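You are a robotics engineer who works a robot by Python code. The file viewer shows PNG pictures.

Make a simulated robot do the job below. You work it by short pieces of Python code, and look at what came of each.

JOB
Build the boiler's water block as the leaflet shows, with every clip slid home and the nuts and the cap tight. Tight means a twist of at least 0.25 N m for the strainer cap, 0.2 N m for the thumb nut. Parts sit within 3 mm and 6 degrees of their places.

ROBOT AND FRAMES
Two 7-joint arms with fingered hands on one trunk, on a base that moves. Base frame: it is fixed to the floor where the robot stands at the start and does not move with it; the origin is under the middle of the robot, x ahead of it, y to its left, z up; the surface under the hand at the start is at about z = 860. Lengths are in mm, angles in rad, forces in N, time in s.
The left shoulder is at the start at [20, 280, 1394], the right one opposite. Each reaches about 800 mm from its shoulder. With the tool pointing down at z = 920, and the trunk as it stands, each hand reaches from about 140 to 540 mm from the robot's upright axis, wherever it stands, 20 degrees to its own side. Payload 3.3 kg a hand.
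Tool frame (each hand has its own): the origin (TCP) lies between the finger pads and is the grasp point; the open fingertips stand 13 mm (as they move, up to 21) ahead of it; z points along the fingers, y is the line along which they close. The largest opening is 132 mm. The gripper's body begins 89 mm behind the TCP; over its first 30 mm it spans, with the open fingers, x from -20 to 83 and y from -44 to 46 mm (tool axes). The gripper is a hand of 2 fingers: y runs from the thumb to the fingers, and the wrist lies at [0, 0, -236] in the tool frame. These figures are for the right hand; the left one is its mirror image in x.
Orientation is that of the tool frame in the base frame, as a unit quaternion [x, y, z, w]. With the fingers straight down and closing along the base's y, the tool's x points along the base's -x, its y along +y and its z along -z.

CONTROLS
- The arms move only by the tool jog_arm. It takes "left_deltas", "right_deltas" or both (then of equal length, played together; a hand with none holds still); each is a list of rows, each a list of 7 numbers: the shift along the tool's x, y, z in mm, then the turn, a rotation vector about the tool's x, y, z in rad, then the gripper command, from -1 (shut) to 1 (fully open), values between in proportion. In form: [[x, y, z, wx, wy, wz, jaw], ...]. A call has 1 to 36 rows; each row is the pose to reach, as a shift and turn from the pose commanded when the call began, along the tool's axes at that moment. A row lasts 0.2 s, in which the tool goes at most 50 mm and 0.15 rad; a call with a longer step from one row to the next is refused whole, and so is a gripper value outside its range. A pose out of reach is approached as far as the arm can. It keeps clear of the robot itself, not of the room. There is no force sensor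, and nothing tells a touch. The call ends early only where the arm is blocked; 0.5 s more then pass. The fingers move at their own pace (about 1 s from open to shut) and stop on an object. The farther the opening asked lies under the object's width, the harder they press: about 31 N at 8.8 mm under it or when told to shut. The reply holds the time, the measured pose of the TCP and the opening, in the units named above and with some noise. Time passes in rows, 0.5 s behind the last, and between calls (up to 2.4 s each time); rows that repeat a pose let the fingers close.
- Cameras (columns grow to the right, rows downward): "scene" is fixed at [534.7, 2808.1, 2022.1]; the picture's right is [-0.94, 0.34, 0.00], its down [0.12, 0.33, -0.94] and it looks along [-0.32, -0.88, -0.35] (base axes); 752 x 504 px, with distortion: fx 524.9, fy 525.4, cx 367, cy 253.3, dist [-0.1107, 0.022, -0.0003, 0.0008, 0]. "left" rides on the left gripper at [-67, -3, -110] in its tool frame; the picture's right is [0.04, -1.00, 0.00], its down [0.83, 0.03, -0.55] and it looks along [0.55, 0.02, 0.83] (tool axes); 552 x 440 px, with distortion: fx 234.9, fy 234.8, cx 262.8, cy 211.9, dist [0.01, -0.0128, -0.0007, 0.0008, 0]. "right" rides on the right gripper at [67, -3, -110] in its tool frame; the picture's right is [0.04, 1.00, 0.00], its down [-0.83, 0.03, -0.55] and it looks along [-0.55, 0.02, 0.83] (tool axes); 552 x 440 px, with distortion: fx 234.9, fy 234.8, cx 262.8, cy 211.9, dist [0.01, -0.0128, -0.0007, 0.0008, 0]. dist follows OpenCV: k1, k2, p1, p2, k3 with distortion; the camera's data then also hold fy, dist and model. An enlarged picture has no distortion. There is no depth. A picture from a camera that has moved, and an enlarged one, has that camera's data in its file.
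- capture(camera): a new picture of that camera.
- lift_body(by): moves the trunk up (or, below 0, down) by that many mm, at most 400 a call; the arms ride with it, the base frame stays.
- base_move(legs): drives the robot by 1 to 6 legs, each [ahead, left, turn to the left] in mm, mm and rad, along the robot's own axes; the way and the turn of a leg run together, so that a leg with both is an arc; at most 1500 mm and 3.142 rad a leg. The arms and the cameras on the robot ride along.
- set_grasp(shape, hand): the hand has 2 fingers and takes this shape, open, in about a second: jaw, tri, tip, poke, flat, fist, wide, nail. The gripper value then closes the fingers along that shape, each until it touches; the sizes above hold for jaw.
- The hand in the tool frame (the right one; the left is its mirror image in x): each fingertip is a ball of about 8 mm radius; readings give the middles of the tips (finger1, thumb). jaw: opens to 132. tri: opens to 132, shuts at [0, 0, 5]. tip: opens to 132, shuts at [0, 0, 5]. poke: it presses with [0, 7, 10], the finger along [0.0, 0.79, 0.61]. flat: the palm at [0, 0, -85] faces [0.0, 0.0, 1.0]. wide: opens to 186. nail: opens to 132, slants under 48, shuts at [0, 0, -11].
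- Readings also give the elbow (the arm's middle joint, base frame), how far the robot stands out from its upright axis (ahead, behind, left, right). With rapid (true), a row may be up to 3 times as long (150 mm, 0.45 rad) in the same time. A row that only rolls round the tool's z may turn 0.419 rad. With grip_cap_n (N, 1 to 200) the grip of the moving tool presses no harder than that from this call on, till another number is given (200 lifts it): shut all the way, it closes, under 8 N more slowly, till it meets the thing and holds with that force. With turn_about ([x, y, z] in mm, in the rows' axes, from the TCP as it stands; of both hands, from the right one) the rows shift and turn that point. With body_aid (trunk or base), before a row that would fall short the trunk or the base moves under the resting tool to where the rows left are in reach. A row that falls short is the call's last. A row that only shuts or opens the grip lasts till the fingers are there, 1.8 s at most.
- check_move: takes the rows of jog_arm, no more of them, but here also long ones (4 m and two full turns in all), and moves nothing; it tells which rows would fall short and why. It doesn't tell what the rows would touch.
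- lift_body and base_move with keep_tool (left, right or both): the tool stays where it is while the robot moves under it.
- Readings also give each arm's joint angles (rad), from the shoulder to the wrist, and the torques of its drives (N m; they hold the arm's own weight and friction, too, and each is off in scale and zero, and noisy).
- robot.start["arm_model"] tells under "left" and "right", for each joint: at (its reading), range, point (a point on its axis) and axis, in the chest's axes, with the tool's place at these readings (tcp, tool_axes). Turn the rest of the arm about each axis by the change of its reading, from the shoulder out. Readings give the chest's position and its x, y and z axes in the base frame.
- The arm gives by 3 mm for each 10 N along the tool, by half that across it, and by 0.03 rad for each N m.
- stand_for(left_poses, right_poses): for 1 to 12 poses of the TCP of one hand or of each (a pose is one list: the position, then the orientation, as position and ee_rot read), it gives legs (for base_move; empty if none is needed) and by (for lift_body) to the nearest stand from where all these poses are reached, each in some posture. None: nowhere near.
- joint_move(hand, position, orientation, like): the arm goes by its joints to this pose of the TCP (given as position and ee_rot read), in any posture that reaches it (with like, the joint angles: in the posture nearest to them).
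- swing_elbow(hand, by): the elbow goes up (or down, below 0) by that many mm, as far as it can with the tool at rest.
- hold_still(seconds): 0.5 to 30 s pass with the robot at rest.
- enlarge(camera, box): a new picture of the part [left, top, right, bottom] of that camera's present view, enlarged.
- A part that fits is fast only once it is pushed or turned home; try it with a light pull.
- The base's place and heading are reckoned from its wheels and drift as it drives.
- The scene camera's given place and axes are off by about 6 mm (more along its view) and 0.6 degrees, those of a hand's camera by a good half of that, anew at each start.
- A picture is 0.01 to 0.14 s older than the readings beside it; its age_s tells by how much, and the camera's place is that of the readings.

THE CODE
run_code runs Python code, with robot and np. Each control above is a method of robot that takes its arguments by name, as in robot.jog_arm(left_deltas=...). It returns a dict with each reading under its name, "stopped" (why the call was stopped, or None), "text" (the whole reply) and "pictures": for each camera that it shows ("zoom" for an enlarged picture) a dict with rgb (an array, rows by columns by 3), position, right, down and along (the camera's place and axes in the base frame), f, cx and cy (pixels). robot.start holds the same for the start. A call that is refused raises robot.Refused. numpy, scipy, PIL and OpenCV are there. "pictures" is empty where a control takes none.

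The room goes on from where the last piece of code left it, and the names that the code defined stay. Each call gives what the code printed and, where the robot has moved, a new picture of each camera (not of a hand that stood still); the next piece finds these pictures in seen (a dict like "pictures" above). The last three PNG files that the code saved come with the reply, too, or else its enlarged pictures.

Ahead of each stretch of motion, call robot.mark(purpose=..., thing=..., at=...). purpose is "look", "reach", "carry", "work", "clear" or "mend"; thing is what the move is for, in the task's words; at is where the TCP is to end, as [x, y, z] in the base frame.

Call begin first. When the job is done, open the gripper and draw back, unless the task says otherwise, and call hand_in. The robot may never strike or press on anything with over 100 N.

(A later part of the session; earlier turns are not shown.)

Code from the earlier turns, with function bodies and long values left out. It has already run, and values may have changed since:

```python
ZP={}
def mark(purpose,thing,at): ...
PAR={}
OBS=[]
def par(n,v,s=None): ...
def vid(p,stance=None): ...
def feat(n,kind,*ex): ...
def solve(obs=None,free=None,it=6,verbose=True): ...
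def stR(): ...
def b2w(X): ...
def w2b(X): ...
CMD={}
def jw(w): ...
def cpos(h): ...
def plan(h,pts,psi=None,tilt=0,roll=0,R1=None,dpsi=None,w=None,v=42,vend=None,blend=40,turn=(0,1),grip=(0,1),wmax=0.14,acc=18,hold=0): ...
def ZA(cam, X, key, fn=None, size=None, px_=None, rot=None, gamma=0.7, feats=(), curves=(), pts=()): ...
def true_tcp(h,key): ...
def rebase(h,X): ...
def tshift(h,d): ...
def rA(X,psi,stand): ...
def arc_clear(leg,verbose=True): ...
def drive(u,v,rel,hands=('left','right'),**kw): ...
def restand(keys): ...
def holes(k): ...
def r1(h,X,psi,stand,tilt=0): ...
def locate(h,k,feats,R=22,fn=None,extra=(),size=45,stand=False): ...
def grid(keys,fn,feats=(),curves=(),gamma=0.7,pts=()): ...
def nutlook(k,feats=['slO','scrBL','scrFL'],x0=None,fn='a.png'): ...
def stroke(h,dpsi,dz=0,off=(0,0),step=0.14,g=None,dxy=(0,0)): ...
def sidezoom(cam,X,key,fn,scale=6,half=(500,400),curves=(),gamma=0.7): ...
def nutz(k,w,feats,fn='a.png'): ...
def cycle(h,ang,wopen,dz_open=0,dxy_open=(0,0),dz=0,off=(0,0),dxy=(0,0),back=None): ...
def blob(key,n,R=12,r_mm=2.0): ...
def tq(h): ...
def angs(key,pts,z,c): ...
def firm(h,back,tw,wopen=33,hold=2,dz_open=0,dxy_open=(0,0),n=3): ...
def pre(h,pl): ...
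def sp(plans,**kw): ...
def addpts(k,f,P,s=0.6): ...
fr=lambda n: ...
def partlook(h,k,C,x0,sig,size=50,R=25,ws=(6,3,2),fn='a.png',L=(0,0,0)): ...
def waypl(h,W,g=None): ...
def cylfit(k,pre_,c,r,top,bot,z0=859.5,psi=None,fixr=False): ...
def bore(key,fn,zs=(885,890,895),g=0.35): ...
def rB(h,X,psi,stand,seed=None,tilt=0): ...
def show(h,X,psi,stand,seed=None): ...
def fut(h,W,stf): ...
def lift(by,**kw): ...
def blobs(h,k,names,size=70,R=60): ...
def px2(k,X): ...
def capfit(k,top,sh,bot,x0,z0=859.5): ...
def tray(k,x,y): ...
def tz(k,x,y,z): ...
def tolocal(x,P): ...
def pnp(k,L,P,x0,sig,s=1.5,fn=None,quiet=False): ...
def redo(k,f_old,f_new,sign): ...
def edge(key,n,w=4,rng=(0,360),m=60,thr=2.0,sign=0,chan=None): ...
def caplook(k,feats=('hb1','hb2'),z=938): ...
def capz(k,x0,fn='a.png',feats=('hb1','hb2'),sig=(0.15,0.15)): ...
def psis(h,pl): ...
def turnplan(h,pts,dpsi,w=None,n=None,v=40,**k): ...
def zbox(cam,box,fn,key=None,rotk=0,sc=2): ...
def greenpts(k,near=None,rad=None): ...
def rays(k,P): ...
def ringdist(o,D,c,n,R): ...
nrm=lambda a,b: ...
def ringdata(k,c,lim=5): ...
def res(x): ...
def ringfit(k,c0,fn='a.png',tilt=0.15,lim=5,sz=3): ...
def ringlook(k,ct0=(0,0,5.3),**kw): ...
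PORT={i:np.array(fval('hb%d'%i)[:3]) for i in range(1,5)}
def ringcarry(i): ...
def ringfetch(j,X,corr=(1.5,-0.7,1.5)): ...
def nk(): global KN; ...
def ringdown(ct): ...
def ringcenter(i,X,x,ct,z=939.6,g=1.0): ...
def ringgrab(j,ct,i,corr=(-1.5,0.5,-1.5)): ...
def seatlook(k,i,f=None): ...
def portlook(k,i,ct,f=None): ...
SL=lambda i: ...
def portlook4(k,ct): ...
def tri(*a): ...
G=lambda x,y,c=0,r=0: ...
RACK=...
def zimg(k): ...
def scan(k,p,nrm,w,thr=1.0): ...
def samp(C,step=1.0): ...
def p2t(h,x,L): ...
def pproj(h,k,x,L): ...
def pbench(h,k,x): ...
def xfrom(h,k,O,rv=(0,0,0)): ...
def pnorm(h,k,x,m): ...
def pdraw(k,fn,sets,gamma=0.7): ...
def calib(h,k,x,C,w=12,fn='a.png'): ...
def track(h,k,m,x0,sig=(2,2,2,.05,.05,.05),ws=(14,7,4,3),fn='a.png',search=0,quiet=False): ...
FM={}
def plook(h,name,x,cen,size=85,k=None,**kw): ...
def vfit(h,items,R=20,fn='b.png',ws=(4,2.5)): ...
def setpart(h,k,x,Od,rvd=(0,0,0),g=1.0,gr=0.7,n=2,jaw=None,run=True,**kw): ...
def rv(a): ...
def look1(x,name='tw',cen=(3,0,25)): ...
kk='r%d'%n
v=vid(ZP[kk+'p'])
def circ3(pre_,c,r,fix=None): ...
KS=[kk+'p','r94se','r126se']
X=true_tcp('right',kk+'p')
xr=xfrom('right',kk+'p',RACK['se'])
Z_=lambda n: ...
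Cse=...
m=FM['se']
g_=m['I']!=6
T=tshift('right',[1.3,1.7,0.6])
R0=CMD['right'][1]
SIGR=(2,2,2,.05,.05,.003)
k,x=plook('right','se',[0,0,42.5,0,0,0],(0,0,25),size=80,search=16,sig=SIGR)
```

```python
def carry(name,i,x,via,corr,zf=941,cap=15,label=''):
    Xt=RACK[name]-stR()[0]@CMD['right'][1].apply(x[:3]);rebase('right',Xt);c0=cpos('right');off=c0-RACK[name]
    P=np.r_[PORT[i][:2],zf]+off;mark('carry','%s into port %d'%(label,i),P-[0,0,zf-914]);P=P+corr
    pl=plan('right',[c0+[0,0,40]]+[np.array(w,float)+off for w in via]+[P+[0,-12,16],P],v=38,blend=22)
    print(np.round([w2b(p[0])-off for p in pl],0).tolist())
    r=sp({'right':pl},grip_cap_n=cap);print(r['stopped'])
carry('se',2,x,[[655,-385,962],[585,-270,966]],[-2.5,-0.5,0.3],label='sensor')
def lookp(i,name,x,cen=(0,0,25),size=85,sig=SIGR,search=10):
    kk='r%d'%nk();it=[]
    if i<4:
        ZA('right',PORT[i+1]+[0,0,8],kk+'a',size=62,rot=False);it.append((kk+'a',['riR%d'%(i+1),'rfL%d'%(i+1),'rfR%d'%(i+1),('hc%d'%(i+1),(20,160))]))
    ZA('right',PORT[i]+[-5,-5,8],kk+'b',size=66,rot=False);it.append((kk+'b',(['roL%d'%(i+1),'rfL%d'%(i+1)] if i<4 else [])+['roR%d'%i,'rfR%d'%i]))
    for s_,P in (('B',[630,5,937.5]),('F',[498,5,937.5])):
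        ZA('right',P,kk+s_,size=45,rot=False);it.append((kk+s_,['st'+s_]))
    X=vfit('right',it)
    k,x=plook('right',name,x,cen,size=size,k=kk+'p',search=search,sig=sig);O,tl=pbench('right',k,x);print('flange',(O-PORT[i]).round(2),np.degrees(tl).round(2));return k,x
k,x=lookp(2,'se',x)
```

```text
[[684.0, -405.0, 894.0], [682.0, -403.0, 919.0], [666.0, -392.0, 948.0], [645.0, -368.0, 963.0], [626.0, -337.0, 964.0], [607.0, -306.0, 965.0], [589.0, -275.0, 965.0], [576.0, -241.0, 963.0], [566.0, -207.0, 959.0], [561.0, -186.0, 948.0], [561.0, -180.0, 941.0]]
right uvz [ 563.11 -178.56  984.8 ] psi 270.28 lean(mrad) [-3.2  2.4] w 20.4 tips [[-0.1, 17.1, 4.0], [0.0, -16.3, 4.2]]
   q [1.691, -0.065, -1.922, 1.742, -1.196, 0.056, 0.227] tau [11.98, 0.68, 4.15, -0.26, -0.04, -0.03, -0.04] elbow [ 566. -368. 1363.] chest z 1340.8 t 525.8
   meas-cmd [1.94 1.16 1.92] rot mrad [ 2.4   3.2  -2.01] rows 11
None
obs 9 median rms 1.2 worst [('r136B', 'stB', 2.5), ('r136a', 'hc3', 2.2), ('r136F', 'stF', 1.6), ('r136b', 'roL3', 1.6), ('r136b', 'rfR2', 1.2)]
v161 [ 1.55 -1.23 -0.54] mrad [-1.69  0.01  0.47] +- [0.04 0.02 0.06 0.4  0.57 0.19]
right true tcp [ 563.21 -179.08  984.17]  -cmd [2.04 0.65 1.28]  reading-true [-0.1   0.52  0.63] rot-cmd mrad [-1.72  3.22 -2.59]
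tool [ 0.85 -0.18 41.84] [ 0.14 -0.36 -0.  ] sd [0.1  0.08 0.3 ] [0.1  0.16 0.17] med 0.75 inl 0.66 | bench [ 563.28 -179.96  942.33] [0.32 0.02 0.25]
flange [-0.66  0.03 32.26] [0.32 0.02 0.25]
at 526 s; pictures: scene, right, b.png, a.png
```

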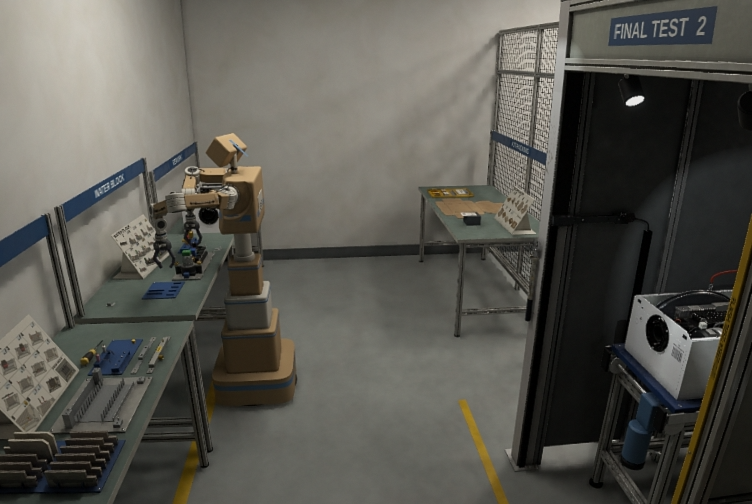

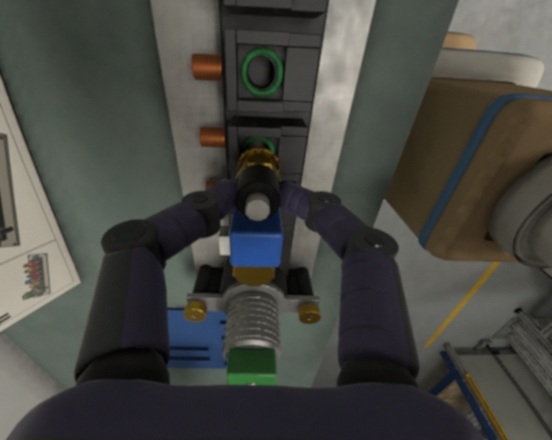

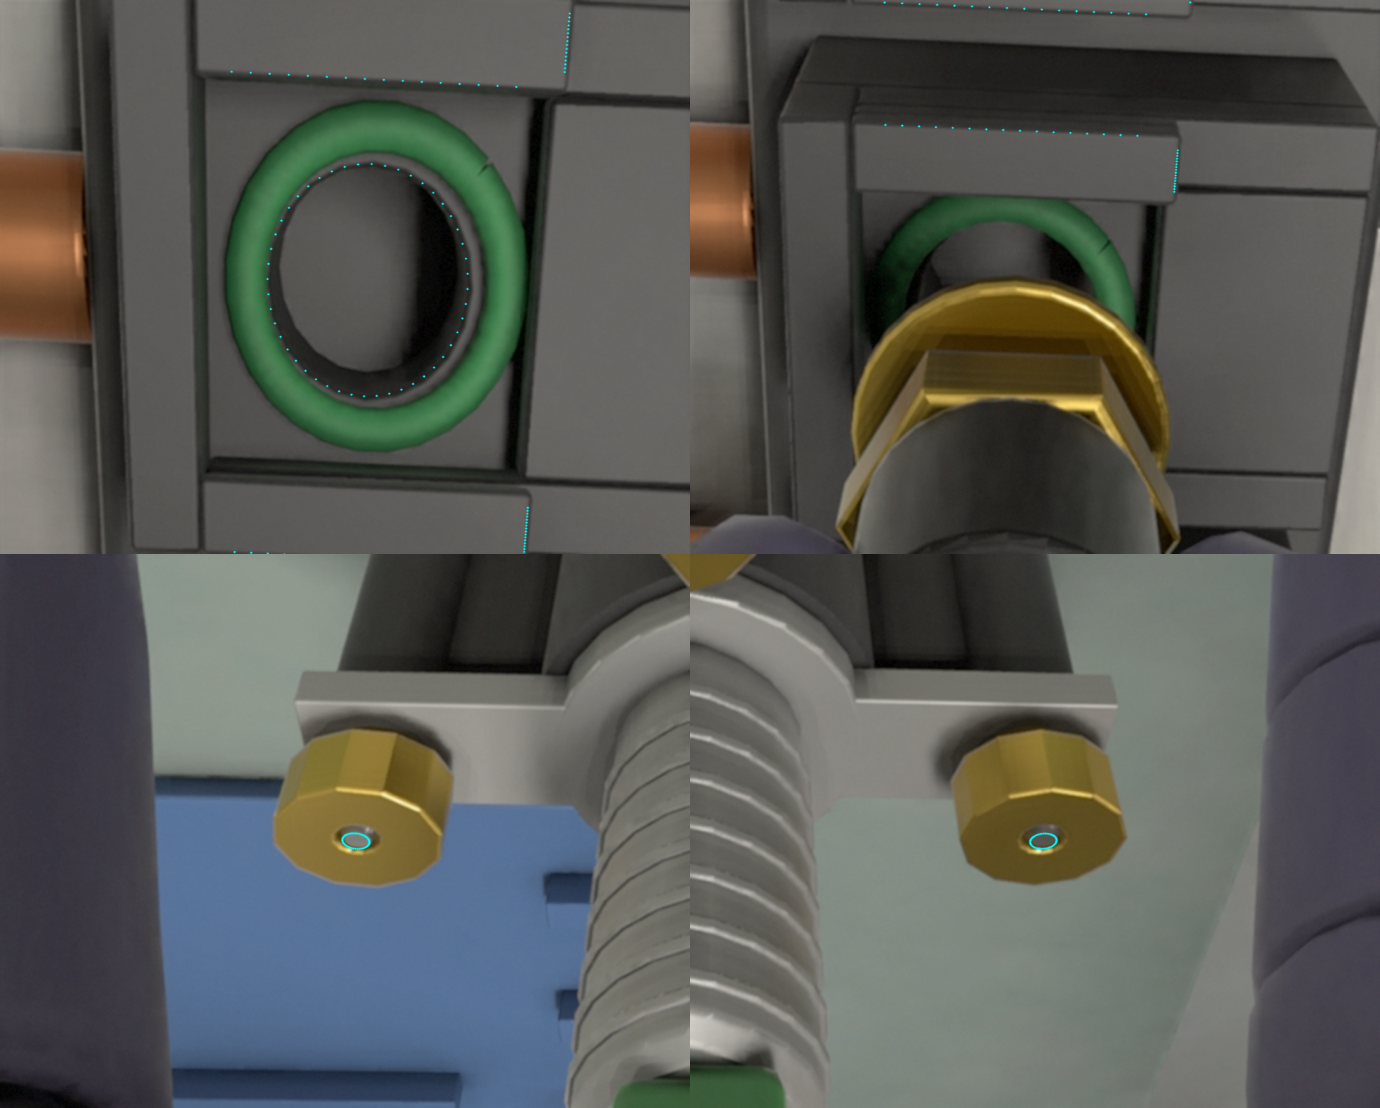

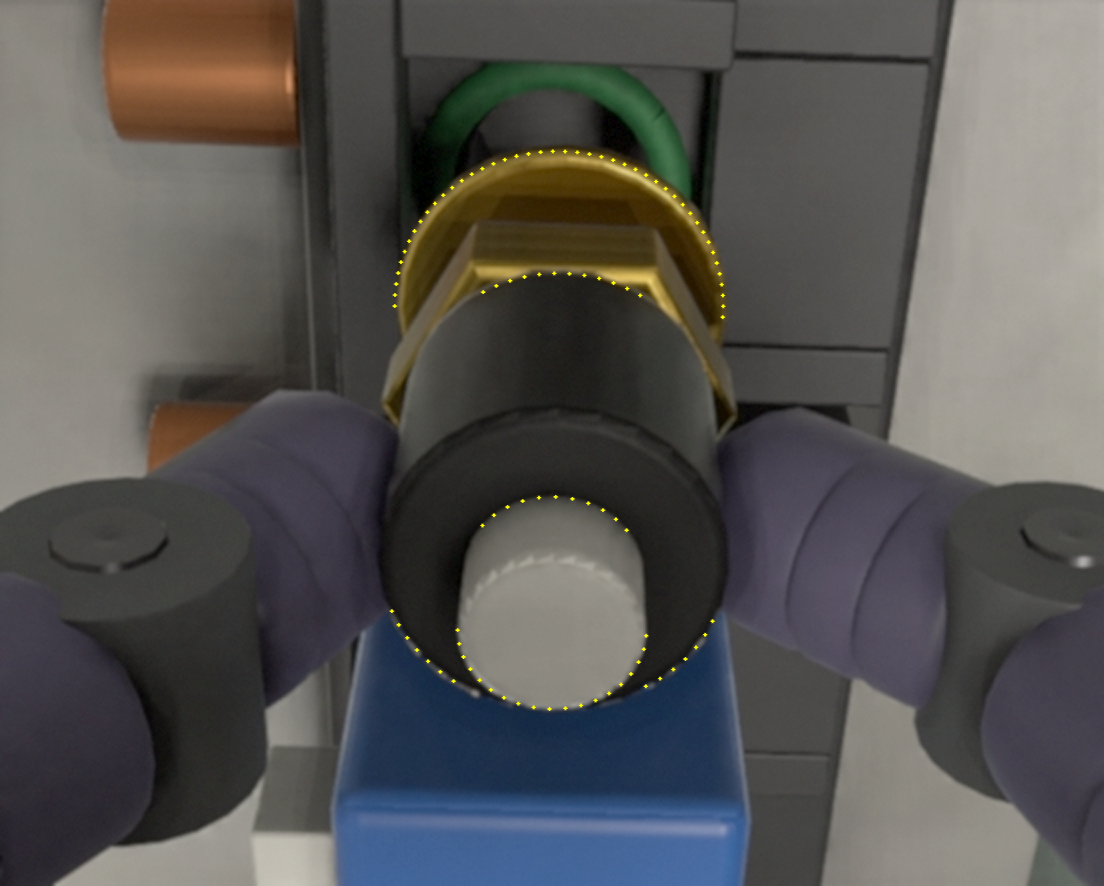

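```python
r=setpart('right',k,x,np.r_[PORT[2][:2]+[0,-0.1],920],gr=0,n=5,grip_cap_n=15)
k,x=lookp(2,'se',x)
```

```text
move [  0.66  -0.13 -22.33] turn deg [-0. -0. -0.]
right uvz [ 562.54 -178.7   963.1 ] psi 270.28 lean(mrad) [-3.2  2.4] w 20.4 tips [[-0.1, 17.1, 4.0], [0.0, -16.3, 4.2]]
   q [1.641, -0.077, -1.96, 1.7, -1.168, 0.016, 0.195] tau [12.06, 0.17, 3.73, -0.16, 0.01, -0.02, -0.1] elbow [ 564. -371. 1350.] chest z 1340.8 t 527.2
   meas-cmd [-1.33  0.51  1.26] rot mrad [ 2.4   3.2  -2.01] rows 5
obs 9 median rms 1.3 worst [('r137B', 'stB', 2.3), ('r137a', 'hc3', 2.2), ('r137F', 'stF', 1.4), ('r137b', 'roL3', 1.3), ('r137b', 'rfR2', 1.1)]
v162 [ 0.84 -1.56  0.06] mrad [-1.95 -0.35  2.95] +- [0.02 0.01 0.05 0.34 0.49 0.17]
right true tcp [ 564.35 -178.44  962.68]  -cmd [0.48 0.77 0.84]  reading-true [-1.81 -0.27  0.42] rot-cmd mrad [-0.25  2.22 -2.35]
tool [ 1.07  0.09 41.71] [-0.17 -0.19 -0.  ] sd [0.09 0.05 0.28] [0.08 0.16 0.17] med 0.48 inl 0.77 | bench [ 564.19 -179.48  920.96] [0.24 0.28 0.27]
flange [ 0.25  0.51 10.89] [0.24 0.28 0.27]
at 527 s; pictures: scene, right, b.png, a.png
```

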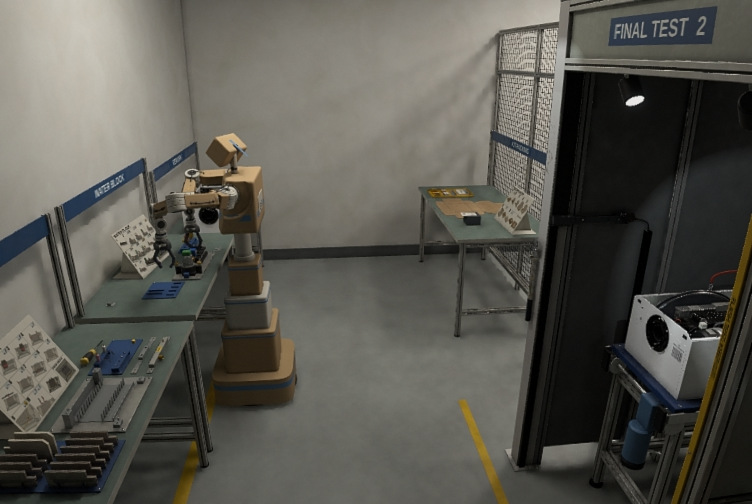

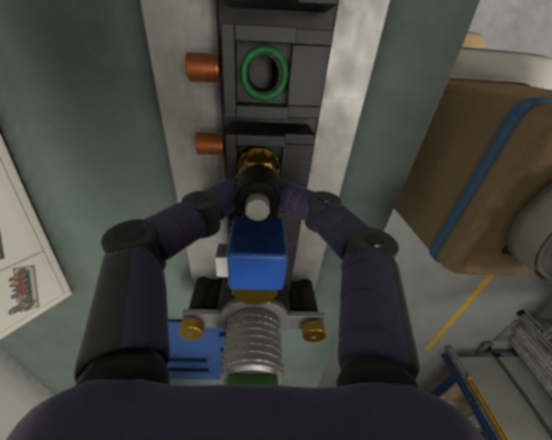

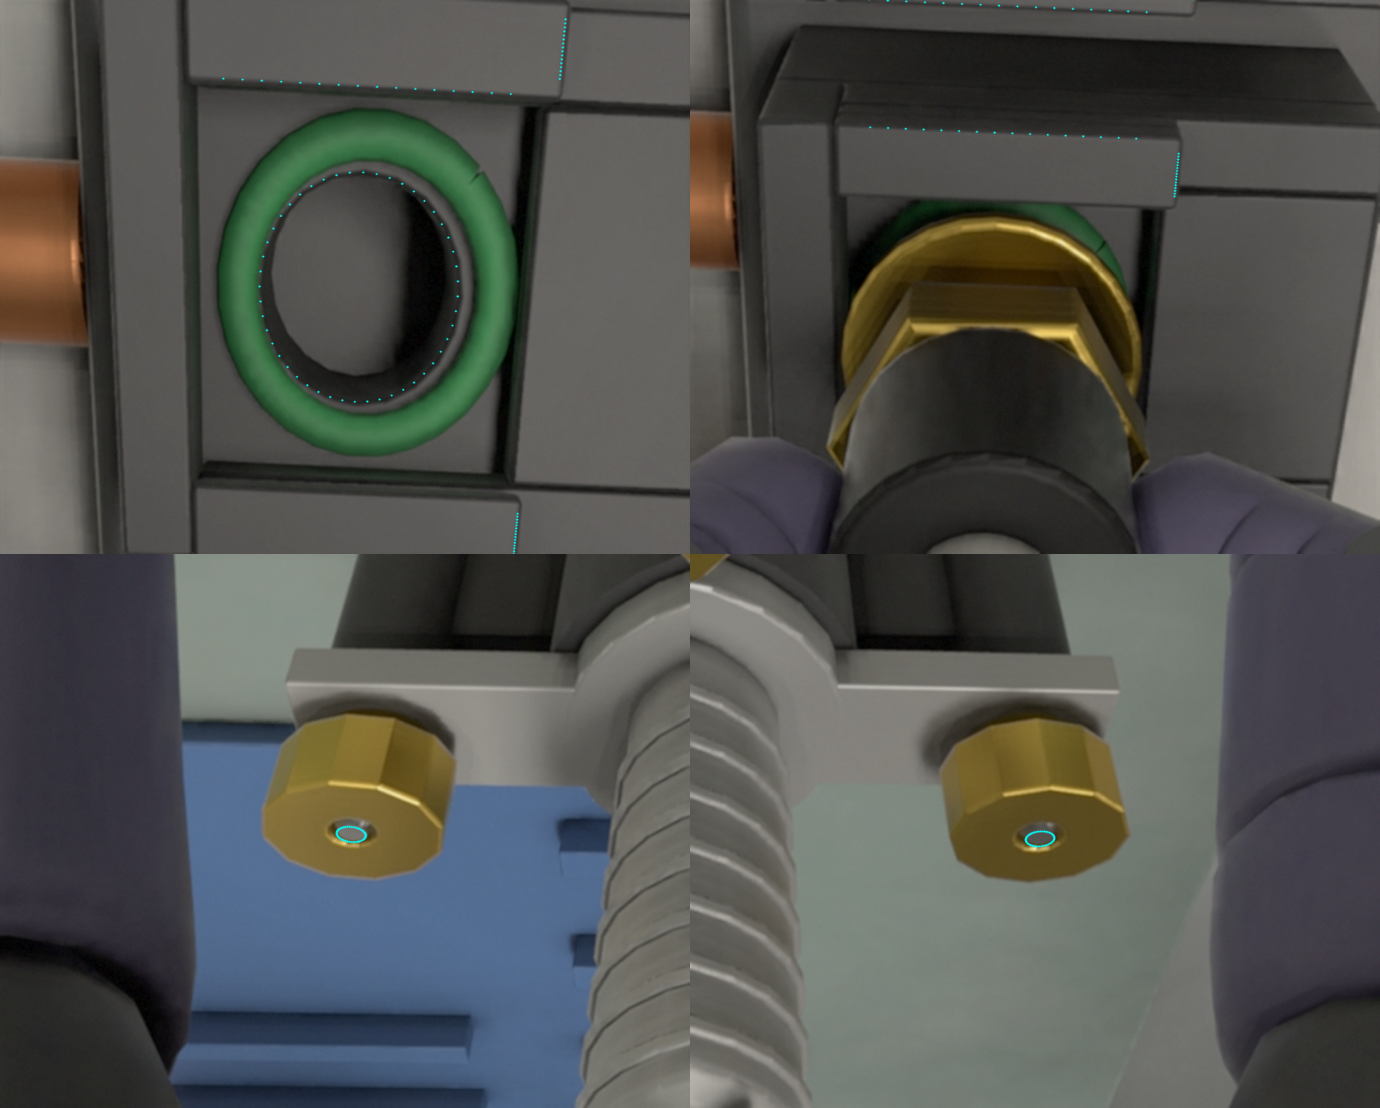

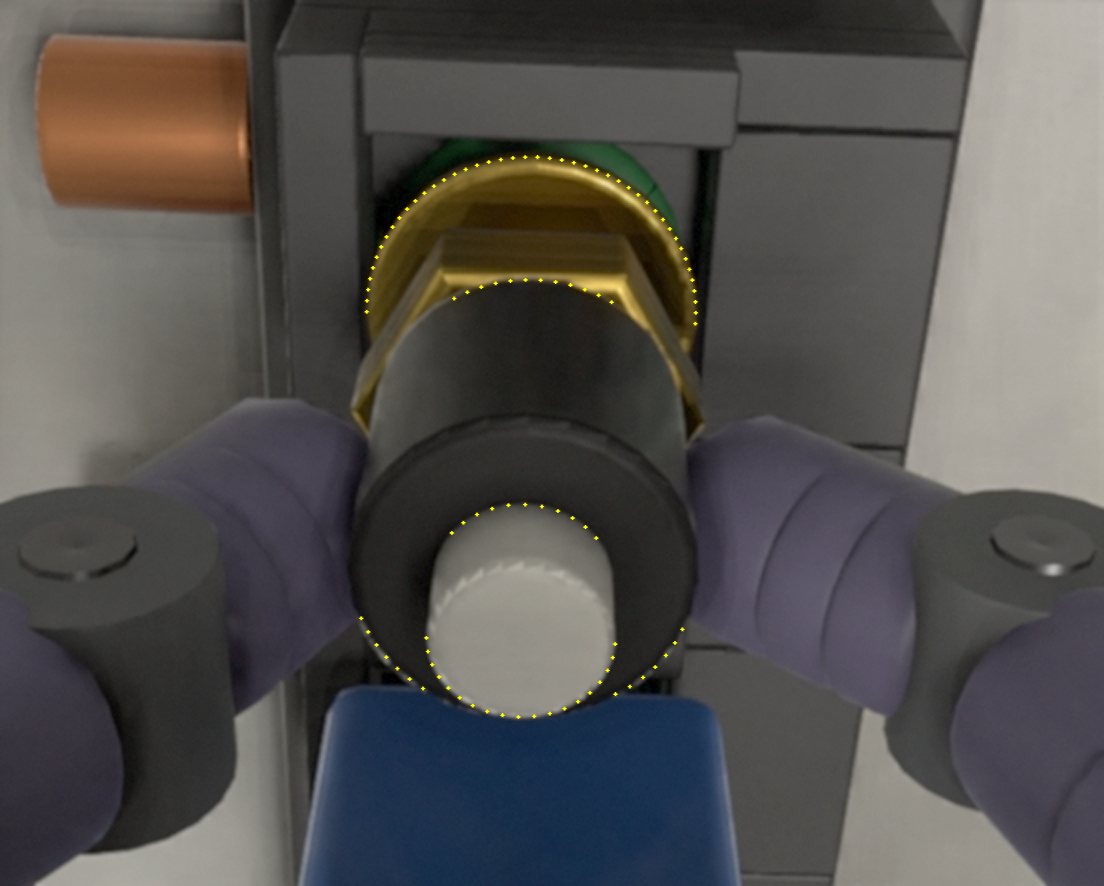

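```python
mark('work','press the sensor home',[564,-179,956])
r=setpart('right',k,x,np.r_[PORT[2][:2]+[0,0.1],911],gr=0,n=3,grip_cap_n=15)
k,x=lookp(2,'se',x)
```

```text
move [-0.25 -0.41 -9.96] turn deg [-0. -0. -0.]
right uvz [ 562.56 -179.11  955.2 ] psi 270.38 lean(mrad) [-4.8   3.59] w 20.3 tips [[-0.1, 17.1, 4.0], [0.0, -16.3, 4.2]]
   q [1.621, -0.079, -1.974, 1.689, -1.157, -0.002, 0.185] tau [10.39, 0.08, 2.56, -0.25, 0.02, -0.03, -0.06] elbow [ 567. -365. 1342.] chest z 1341.0 t 528.1
   meas-cmd [-1.55 -0.26  2.49] rot mrad [ 3.59  4.8  -0.41] rows 3
obs 9 median rms 1.01 worst [('r138a', 'hc3', 2.9), ('r138B', 'stB', 2.3), ('r138b', 'roL3', 1.6), ('r138F', 'stF', 1.1), ('r138b', 'roR2', 0.7)]
v163 [ 0.56 -0.95 -0.36] mrad [-3.98 -3.48  3.17] +- [0.02 0.01 0.05 0.31 0.43 0.18]
right true tcp [ 563.54 -178.88  954.77]  -cmd [-0.56 -0.03  2.05]  reading-true [-0.98 -0.23  0.43] rot-cmd mrad [-1.25 -2.49 -1.08]
tool [ 0.75  0.15 41.13] [-0.04 -0.49 -0.  ] sd [0.12 0.06 0.35] [0.09 0.19 0.17] med 0.65 inl 0.57 | bench [ 563.51 -179.64  913.63] [ 0.48 -0.13  0.34]
flange [-0.43  0.35  3.56] [ 0.48 -0.13  0.34]
at 528 s; pictures: scene, right, b.png, a.png
```

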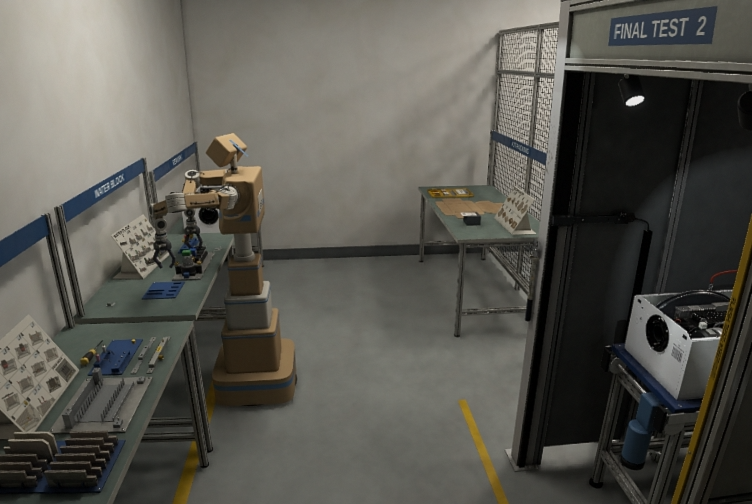

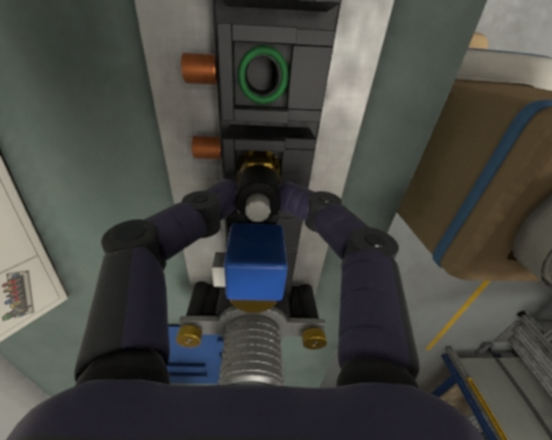

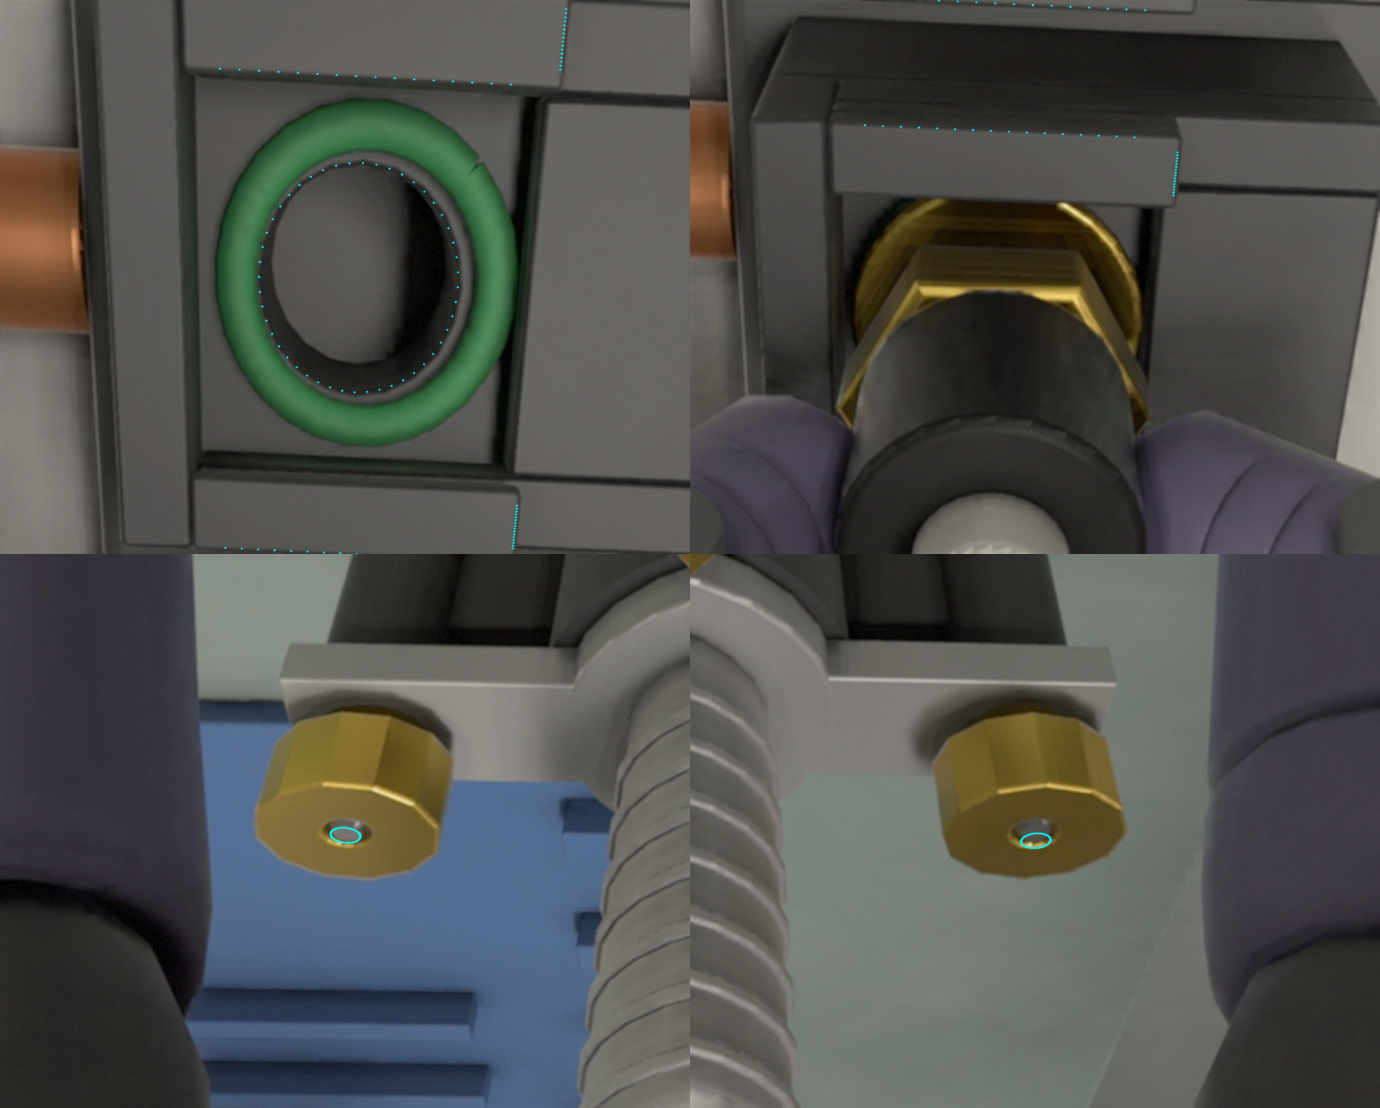

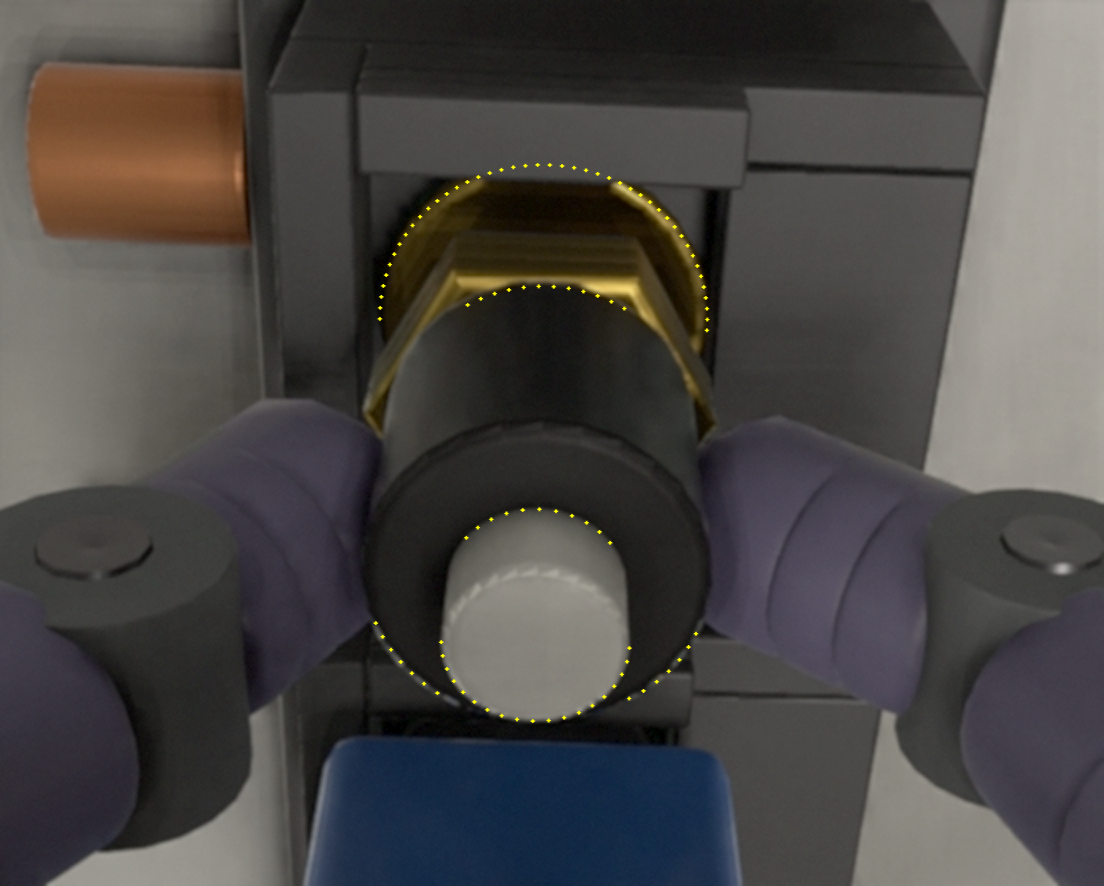

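```python
mark('clear','sensor',[564,-179,956])
R0=CMD['right'][1];c0=cpos('right')+[0,0,2.0]
r=sp({'right':[(b2w(c0),R0,jw(38)),(b2w(c0),R0,jw(38))]},grip_cap_n=15)
k,x=lookp(2,'se',x)
O,tl=pbench('right',k,x)
if abs(O[2]-914)<1.0 and abs(tl[:2]).max()<0.04:
    X=true_tcp('right',k);rebase('right',X)
    T=RACK['ve']+[0,0,42];mark('reach','air vent',T);T=T+[3.0,0.5,-0.5]
    pl=plan('right',[X+[0,-34,18],[630,-400,990],T+[0,8,52],T],psi=270.4,w=50,v=44,blend=28,grip=(0.3,0.7))
    r=sp({'right':pl},grip_cap_n=20);print(r['stopped'])
    n=nk();kk='r%d'%n
    ZA('right',RACK['ve']+[0,0,30],kk+'p','a.png',size=85,rot=False,pts=[RACK['ve']+[0,0,64.4]])
```

```text
right uvz [ 563.23 -179.64  953.1 ] psi 270.28 lean(mrad) [-4.8  3.6] w 34.5 tips [[-0.1, 24.4, 5.2], [-0.5, -25.6, 4.1]]
   q [1.621, -0.077, -1.974, 1.693, -1.157, -0.002, 0.187] tau [12.0, 0.48, 3.77, -0.1, -0.09, 0.03, -0.05] elbow [ 563. -369. 1344.] chest z 1340.8 t 528.9
   meas-cmd [-0.87 -0.79 -1.61] rot mrad [ 3.6   4.81 -2.01] rows 2
obs 8 median rms 0.71 worst [('r139B', 'stB', 1.8), ('r139a', 'hc3', 1.7), ('r139F', 'stF', 1.6), ('r139a', 'rfL3', 0.6), ('r139a', 'riR3', 0.6)]
v164 [ 0.01 -0.9   0.19] mrad [-1.4  -0.93  1.53] +- [0.02 0.01 0.06 0.34 0.45 0.16]
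right true tcp [ 563.81 -179.9   954.22]  -cmd [-0.3  -1.04 -0.49]  reading-true [-0.57  0.25 -1.13] rot-cmd mrad [ 0.65  2.48 -1.6 ]
tool [-0.39  0.3  41.06] [-0.01 -0.4  -0.  ] sd [0.11 0.06 0.3 ] [0.09 0.18 0.17] med 0.66 inl 0.58 | bench [ 563.42 -179.44  913.17] [0.5  0.12 0.31]
flange [-0.52  0.55  3.09] [0.5  0.12 0.31]
right true tcp [ 563.81 -179.9   954.22]  -cmd [-0.3  -1.04 -0.49]  reading-true [-0.57  0.25 -1.13] rot-cmd mrad [ 0.65  2.48 -1.6 ]
right uvz [ 682.36 -572.19  926.23] psi 270.28 lean(mrad) [-3.6  5.2] w 50.1 tips [[-1.3, 32.0, 4.7], [0.1, -33.5, 4.3]]
   q [1.616, 0.789, -2.173, 1.265, -1.026, 0.194, -1.051] tau [12.73, -0.16, 3.18, -1.25, -0.03, 0.0, -0.03] elbow [ 500. -602. 1331.] chest z 1336.6 t 532.6
   meas-cmd [-4.04 -0.29 -1.27] rot mrad [ 5.2   3.61 -2.01] rows 13
None
at 533 s; pictures: scene, right, b.png, a.png
```

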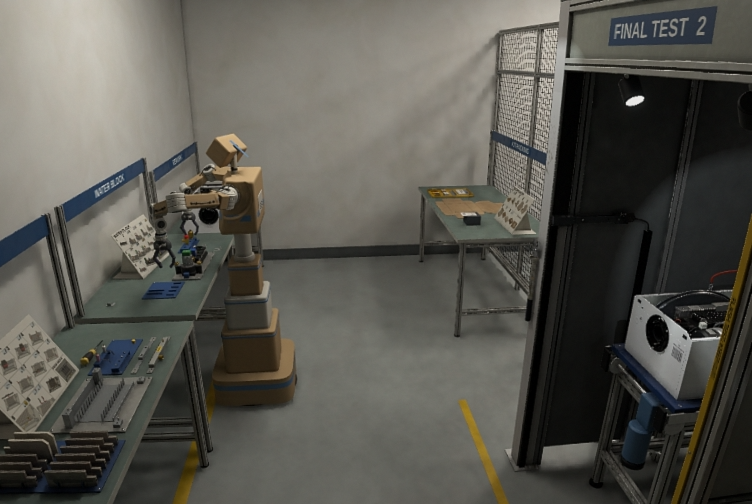

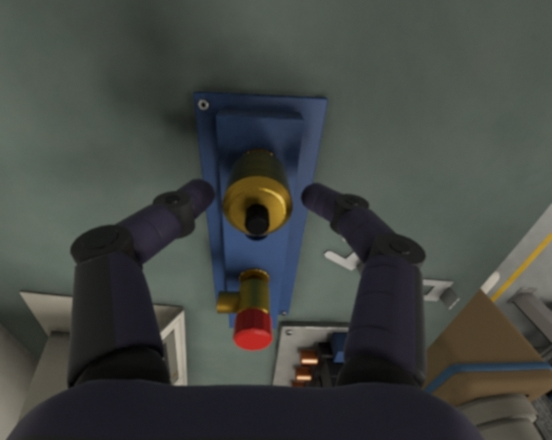

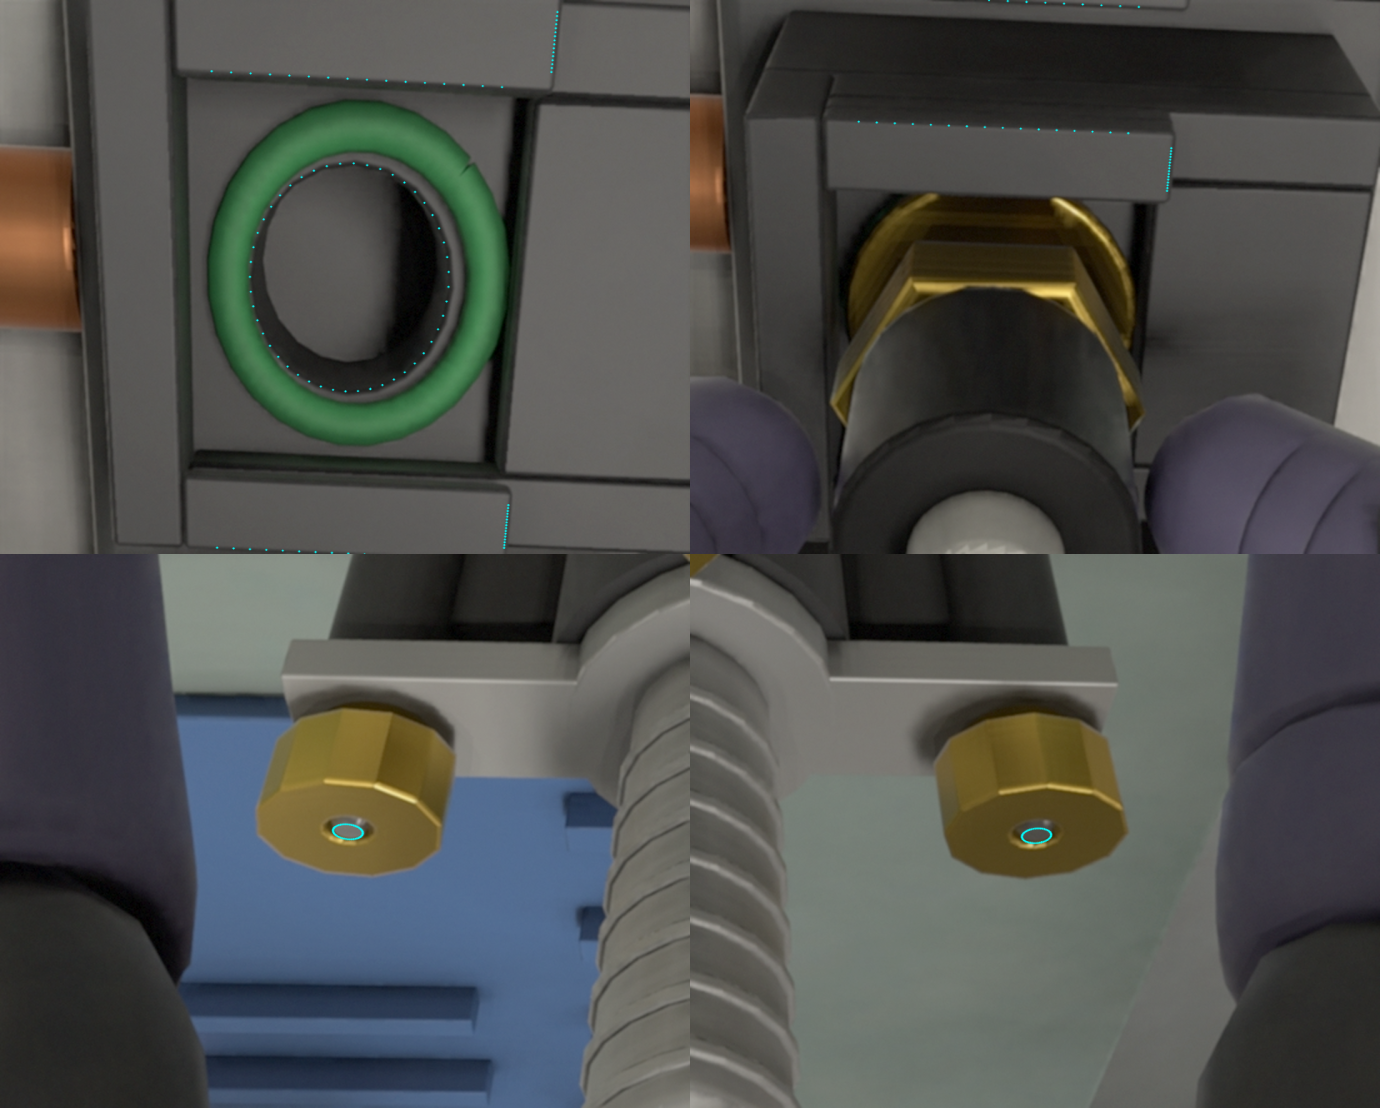

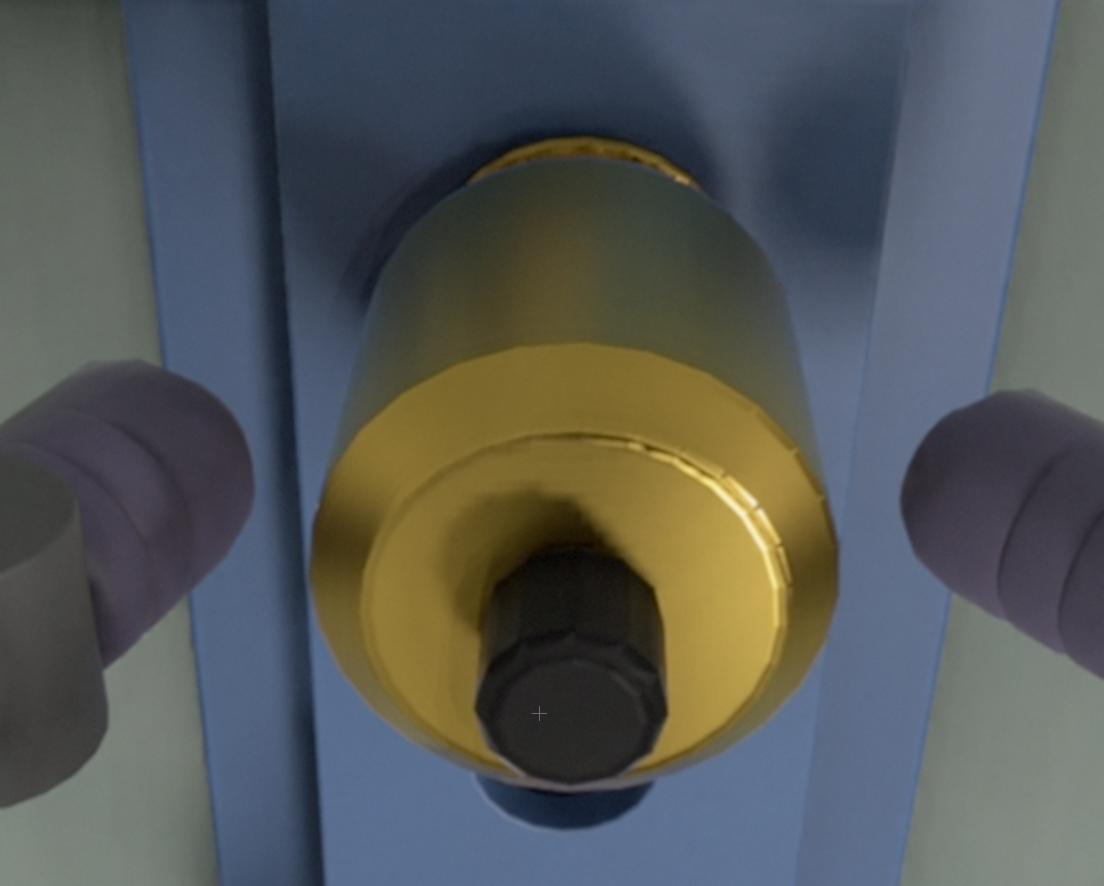

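```python
X=locate('right',kk,['rackscr','scrBR']);v=vid(ZP[kk+'p'])
par('veU',683.4,1);par('veV',-572.4,1)
par('veNZ',950.4,0.5);feat('veN','pt','veU','veV','veNZ')
addpts(kk+'p','veN',[(572,716)],s=1.0);addpts('r95tw','veN',[(607,113)],s=1.0);addpts('r126ve','veN',[G(358,264)],s=1.0)
VS=('v121','v150',v)
circ3('veFl',[0,0,888],14.36,'ve');circ3('veSh',[0,0,934],18,'ve');circ3('veTp',[0,0,940],13.3,'ve');circ3('veBb',[0,0,900],18,'ve')
addpts(kk+'p','veFl',[(585,137),(500,160),(670,168)]);addpts(kk+'p','veSh',[(565,343),(450,371),(700,375),(311,570),(838,570)]);addpts(kk+'p','veBb',[(585,157),(470,183),(700,192)])
addpts('r126ve','veSh',[G(147,262),G(560,250),G(345,512)]);addpts('r95ve','veSh',[G(1035,741,1,1),G(890,868,1,1),G(1180,860,1,1)]);addpts('r95ve','veBb',[G(1027,623,1,1)])
addpts(kk+'p','veTp',[(570,436),(363,600),(786,590)]);addpts('r126ve','veTp',[G(197,262),G(523,255),G(355,465)])
frv=lambda n:(n[:2]=='ve' and n[2] in 'UVNFSTB') or n.startswith(v+'_')
solve([o for o in OBS if o['v'] in VS],frv);print({n_:round(float(PAR[n_]),2) for n_ in PAR if n_[:2]=='ve'});X=true_tcp('right',kk+'p')
grid([kk+'p','r95ve','r126ve','r95tw'],'a.png',feats=['veFl','veSh','veTp','veBb','veN'])
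```

```text
obs 2 median rms 0.12 worst [('r140_scrBR', 'scrBR', 0.1), ('r140_rackscr', 'rackscr', 0.1)]
v165 [ 1.39 -0.45 -0.48] mrad [-0.71 -0.38 -1.49] +- [0.41 0.76 0.57 1.73 1.98 1.74]
right true tcp [ 682.88 -572.1   927.51]  -cmd [-3.52 -0.2   0.01]  reading-true [-0.51 -0.09 -1.28] rot-cmd mrad [ 1.81  0.99 -4.96]
obs 36 median rms 0.55 worst [('r126ve', 'veTp', 1.4), ('r126ve', 'veSh', 1.3), ('r140p', 'veSh', 1.0), ('r140p', 'veTp', 1.0), ('r140p', 'veFl', 0.9)]
{'veU': 683.29, 'veV': -572.25, 'veNZ': 949.88, 'veFlZ': 884.74, 'veFlR': 13.68, 'veShZ': 934.92, 'veShR': 17.96, 'veTpZ': 939.71, 'veTpR': 14.06, 'veBbZ': 902.48, 'veBbR': 18.31}
right true tcp [ 683.28 -572.41  927.74]  -cmd [-3.12 -0.51  0.24]  reading-true [-0.92  0.23 -1.51] rot-cmd mrad [ 1.34  3.59 -4.13]
at 533 s; pictures: a.png
```

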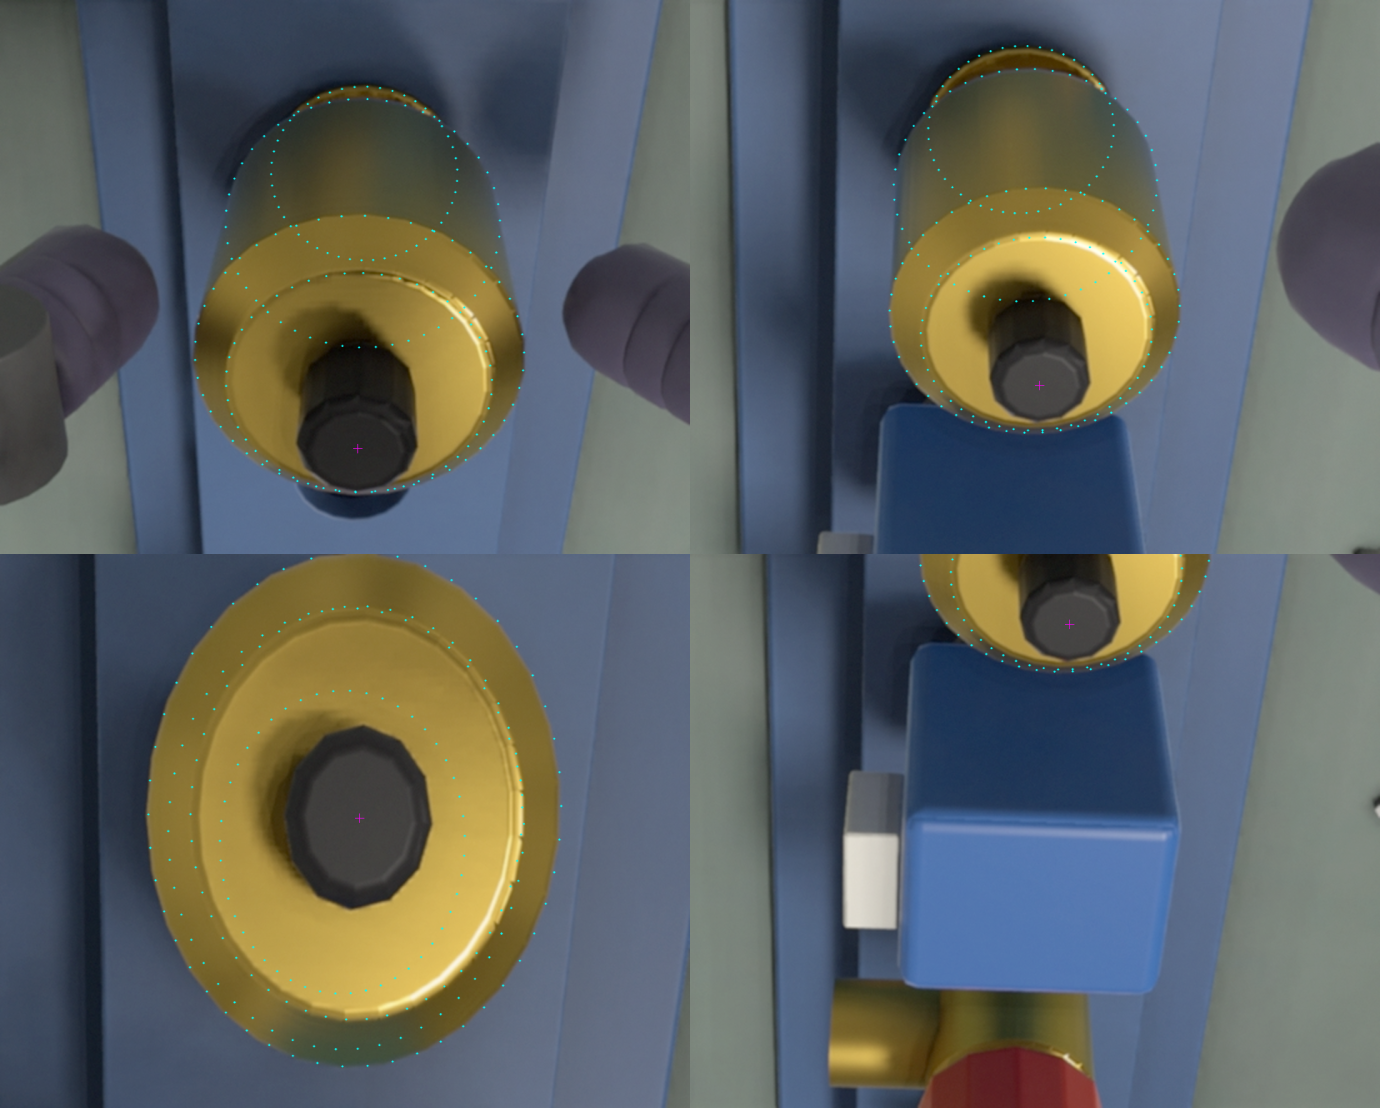

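```python
RACK['ve']=np.array([PAR['veU'],PAR['veV'],886.]);xr=xfrom('right',kk+'p',RACK['ve']);print(xr)
Cve=[('c',1.2,14.3,(238,302)),('c',*Z_('veSh'),(215,325)),('c',*Z_('veSh'),(15,62)),('c',*Z_('veSh'),(118,165)),('c',*Z_('veBb'),(190,232)),('c',*Z_('veBb'),(245,295)),('c',*Z_('veBb'),(308,350)),
 ('l',(-17.9,-2,18),(-17.9,-2,30)),('l',(17.9,-2,18),(17.9,-2,30)),('l',(-5.9,-0.8,55),(-5.9,-0.8,62)),('l',(5.9,-0.8,55),(5.9,-0.8,62)),('c',54,5.9,(220,320))]
FM['ve']=calib('right',kk+'p',xr,Cve,w=7,fn='b.png')
rebase('right',X);T=tshift('right',[xr[0],xr[1],0]);R0=CMD['right'][1]
r=sp({'right':[(b2w(T),R0,-1)]},grip_cap_n=20)
k,x=plook('right','ve',np.r_[0,0,xr[2],0,0,0],(0,0,30),size=85,search=14,sig=SIGR)
```

```text
[-0.06 -0.14 41.74  0.    0.    0.  ]
0 c shift px 3.5 inl 0.87 str 13.4 | 1 c shift px 1.1 inl 0.91 str 8.6 | 2 c shift px 1.9 inl 1.0 str 8.6 | 3 c shift px 0.7 inl 1.0 str 8.6 | 4 c shift px -3.0 inl 0.92 str 4.5 | 5 c shift px 3.1 inl 0.73 str 7.0 | 6 c shift px -0.1 inl 0.92 str 5.3 | 7 l shift px -3.5 inl 1.0 str 5.2 | 8 l shift px 4.8 inl 1.0 str 3.6 | 9 l shift px 1.1 inl 1.0 str 20.0 | 10 l shift px 2.0 inl 0.71 str 10.5 | 11 c shift px 0.6 inl 0.5 str 4.3 | 
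right uvz [ 682.34 -572.09  925.93] psi 270.28 lean(mrad) [-3.6  5.2] w 32.8 tips [[0.2, 21.7, 5.2], [-0.1, -23.2, 5.1]]
   q [1.614, 0.789, -2.173, 1.265, -1.025, 0.194, -1.051] tau [13.09, 0.08, 3.28, -1.39, -0.04, -0.03, -0.03] elbow [ 500. -603. 1329.] chest z 1336.5 t 533.9
   meas-cmd [-1.08  0.26 -1.81] rot mrad [ 5.2   3.61 -2.01] rows 1
tool [ 0.5  -0.34 41.22] [-0.46 -0.13  0.03] sd [0.06 0.05 0.11] [0.07 0.06 0.17] med 0.46 inl 0.83 | bench [ 681.63 -572.28  886.39] [0.34 0.55 0.16]
at 534 s; pictures: scene, right, b.png, a.png
```

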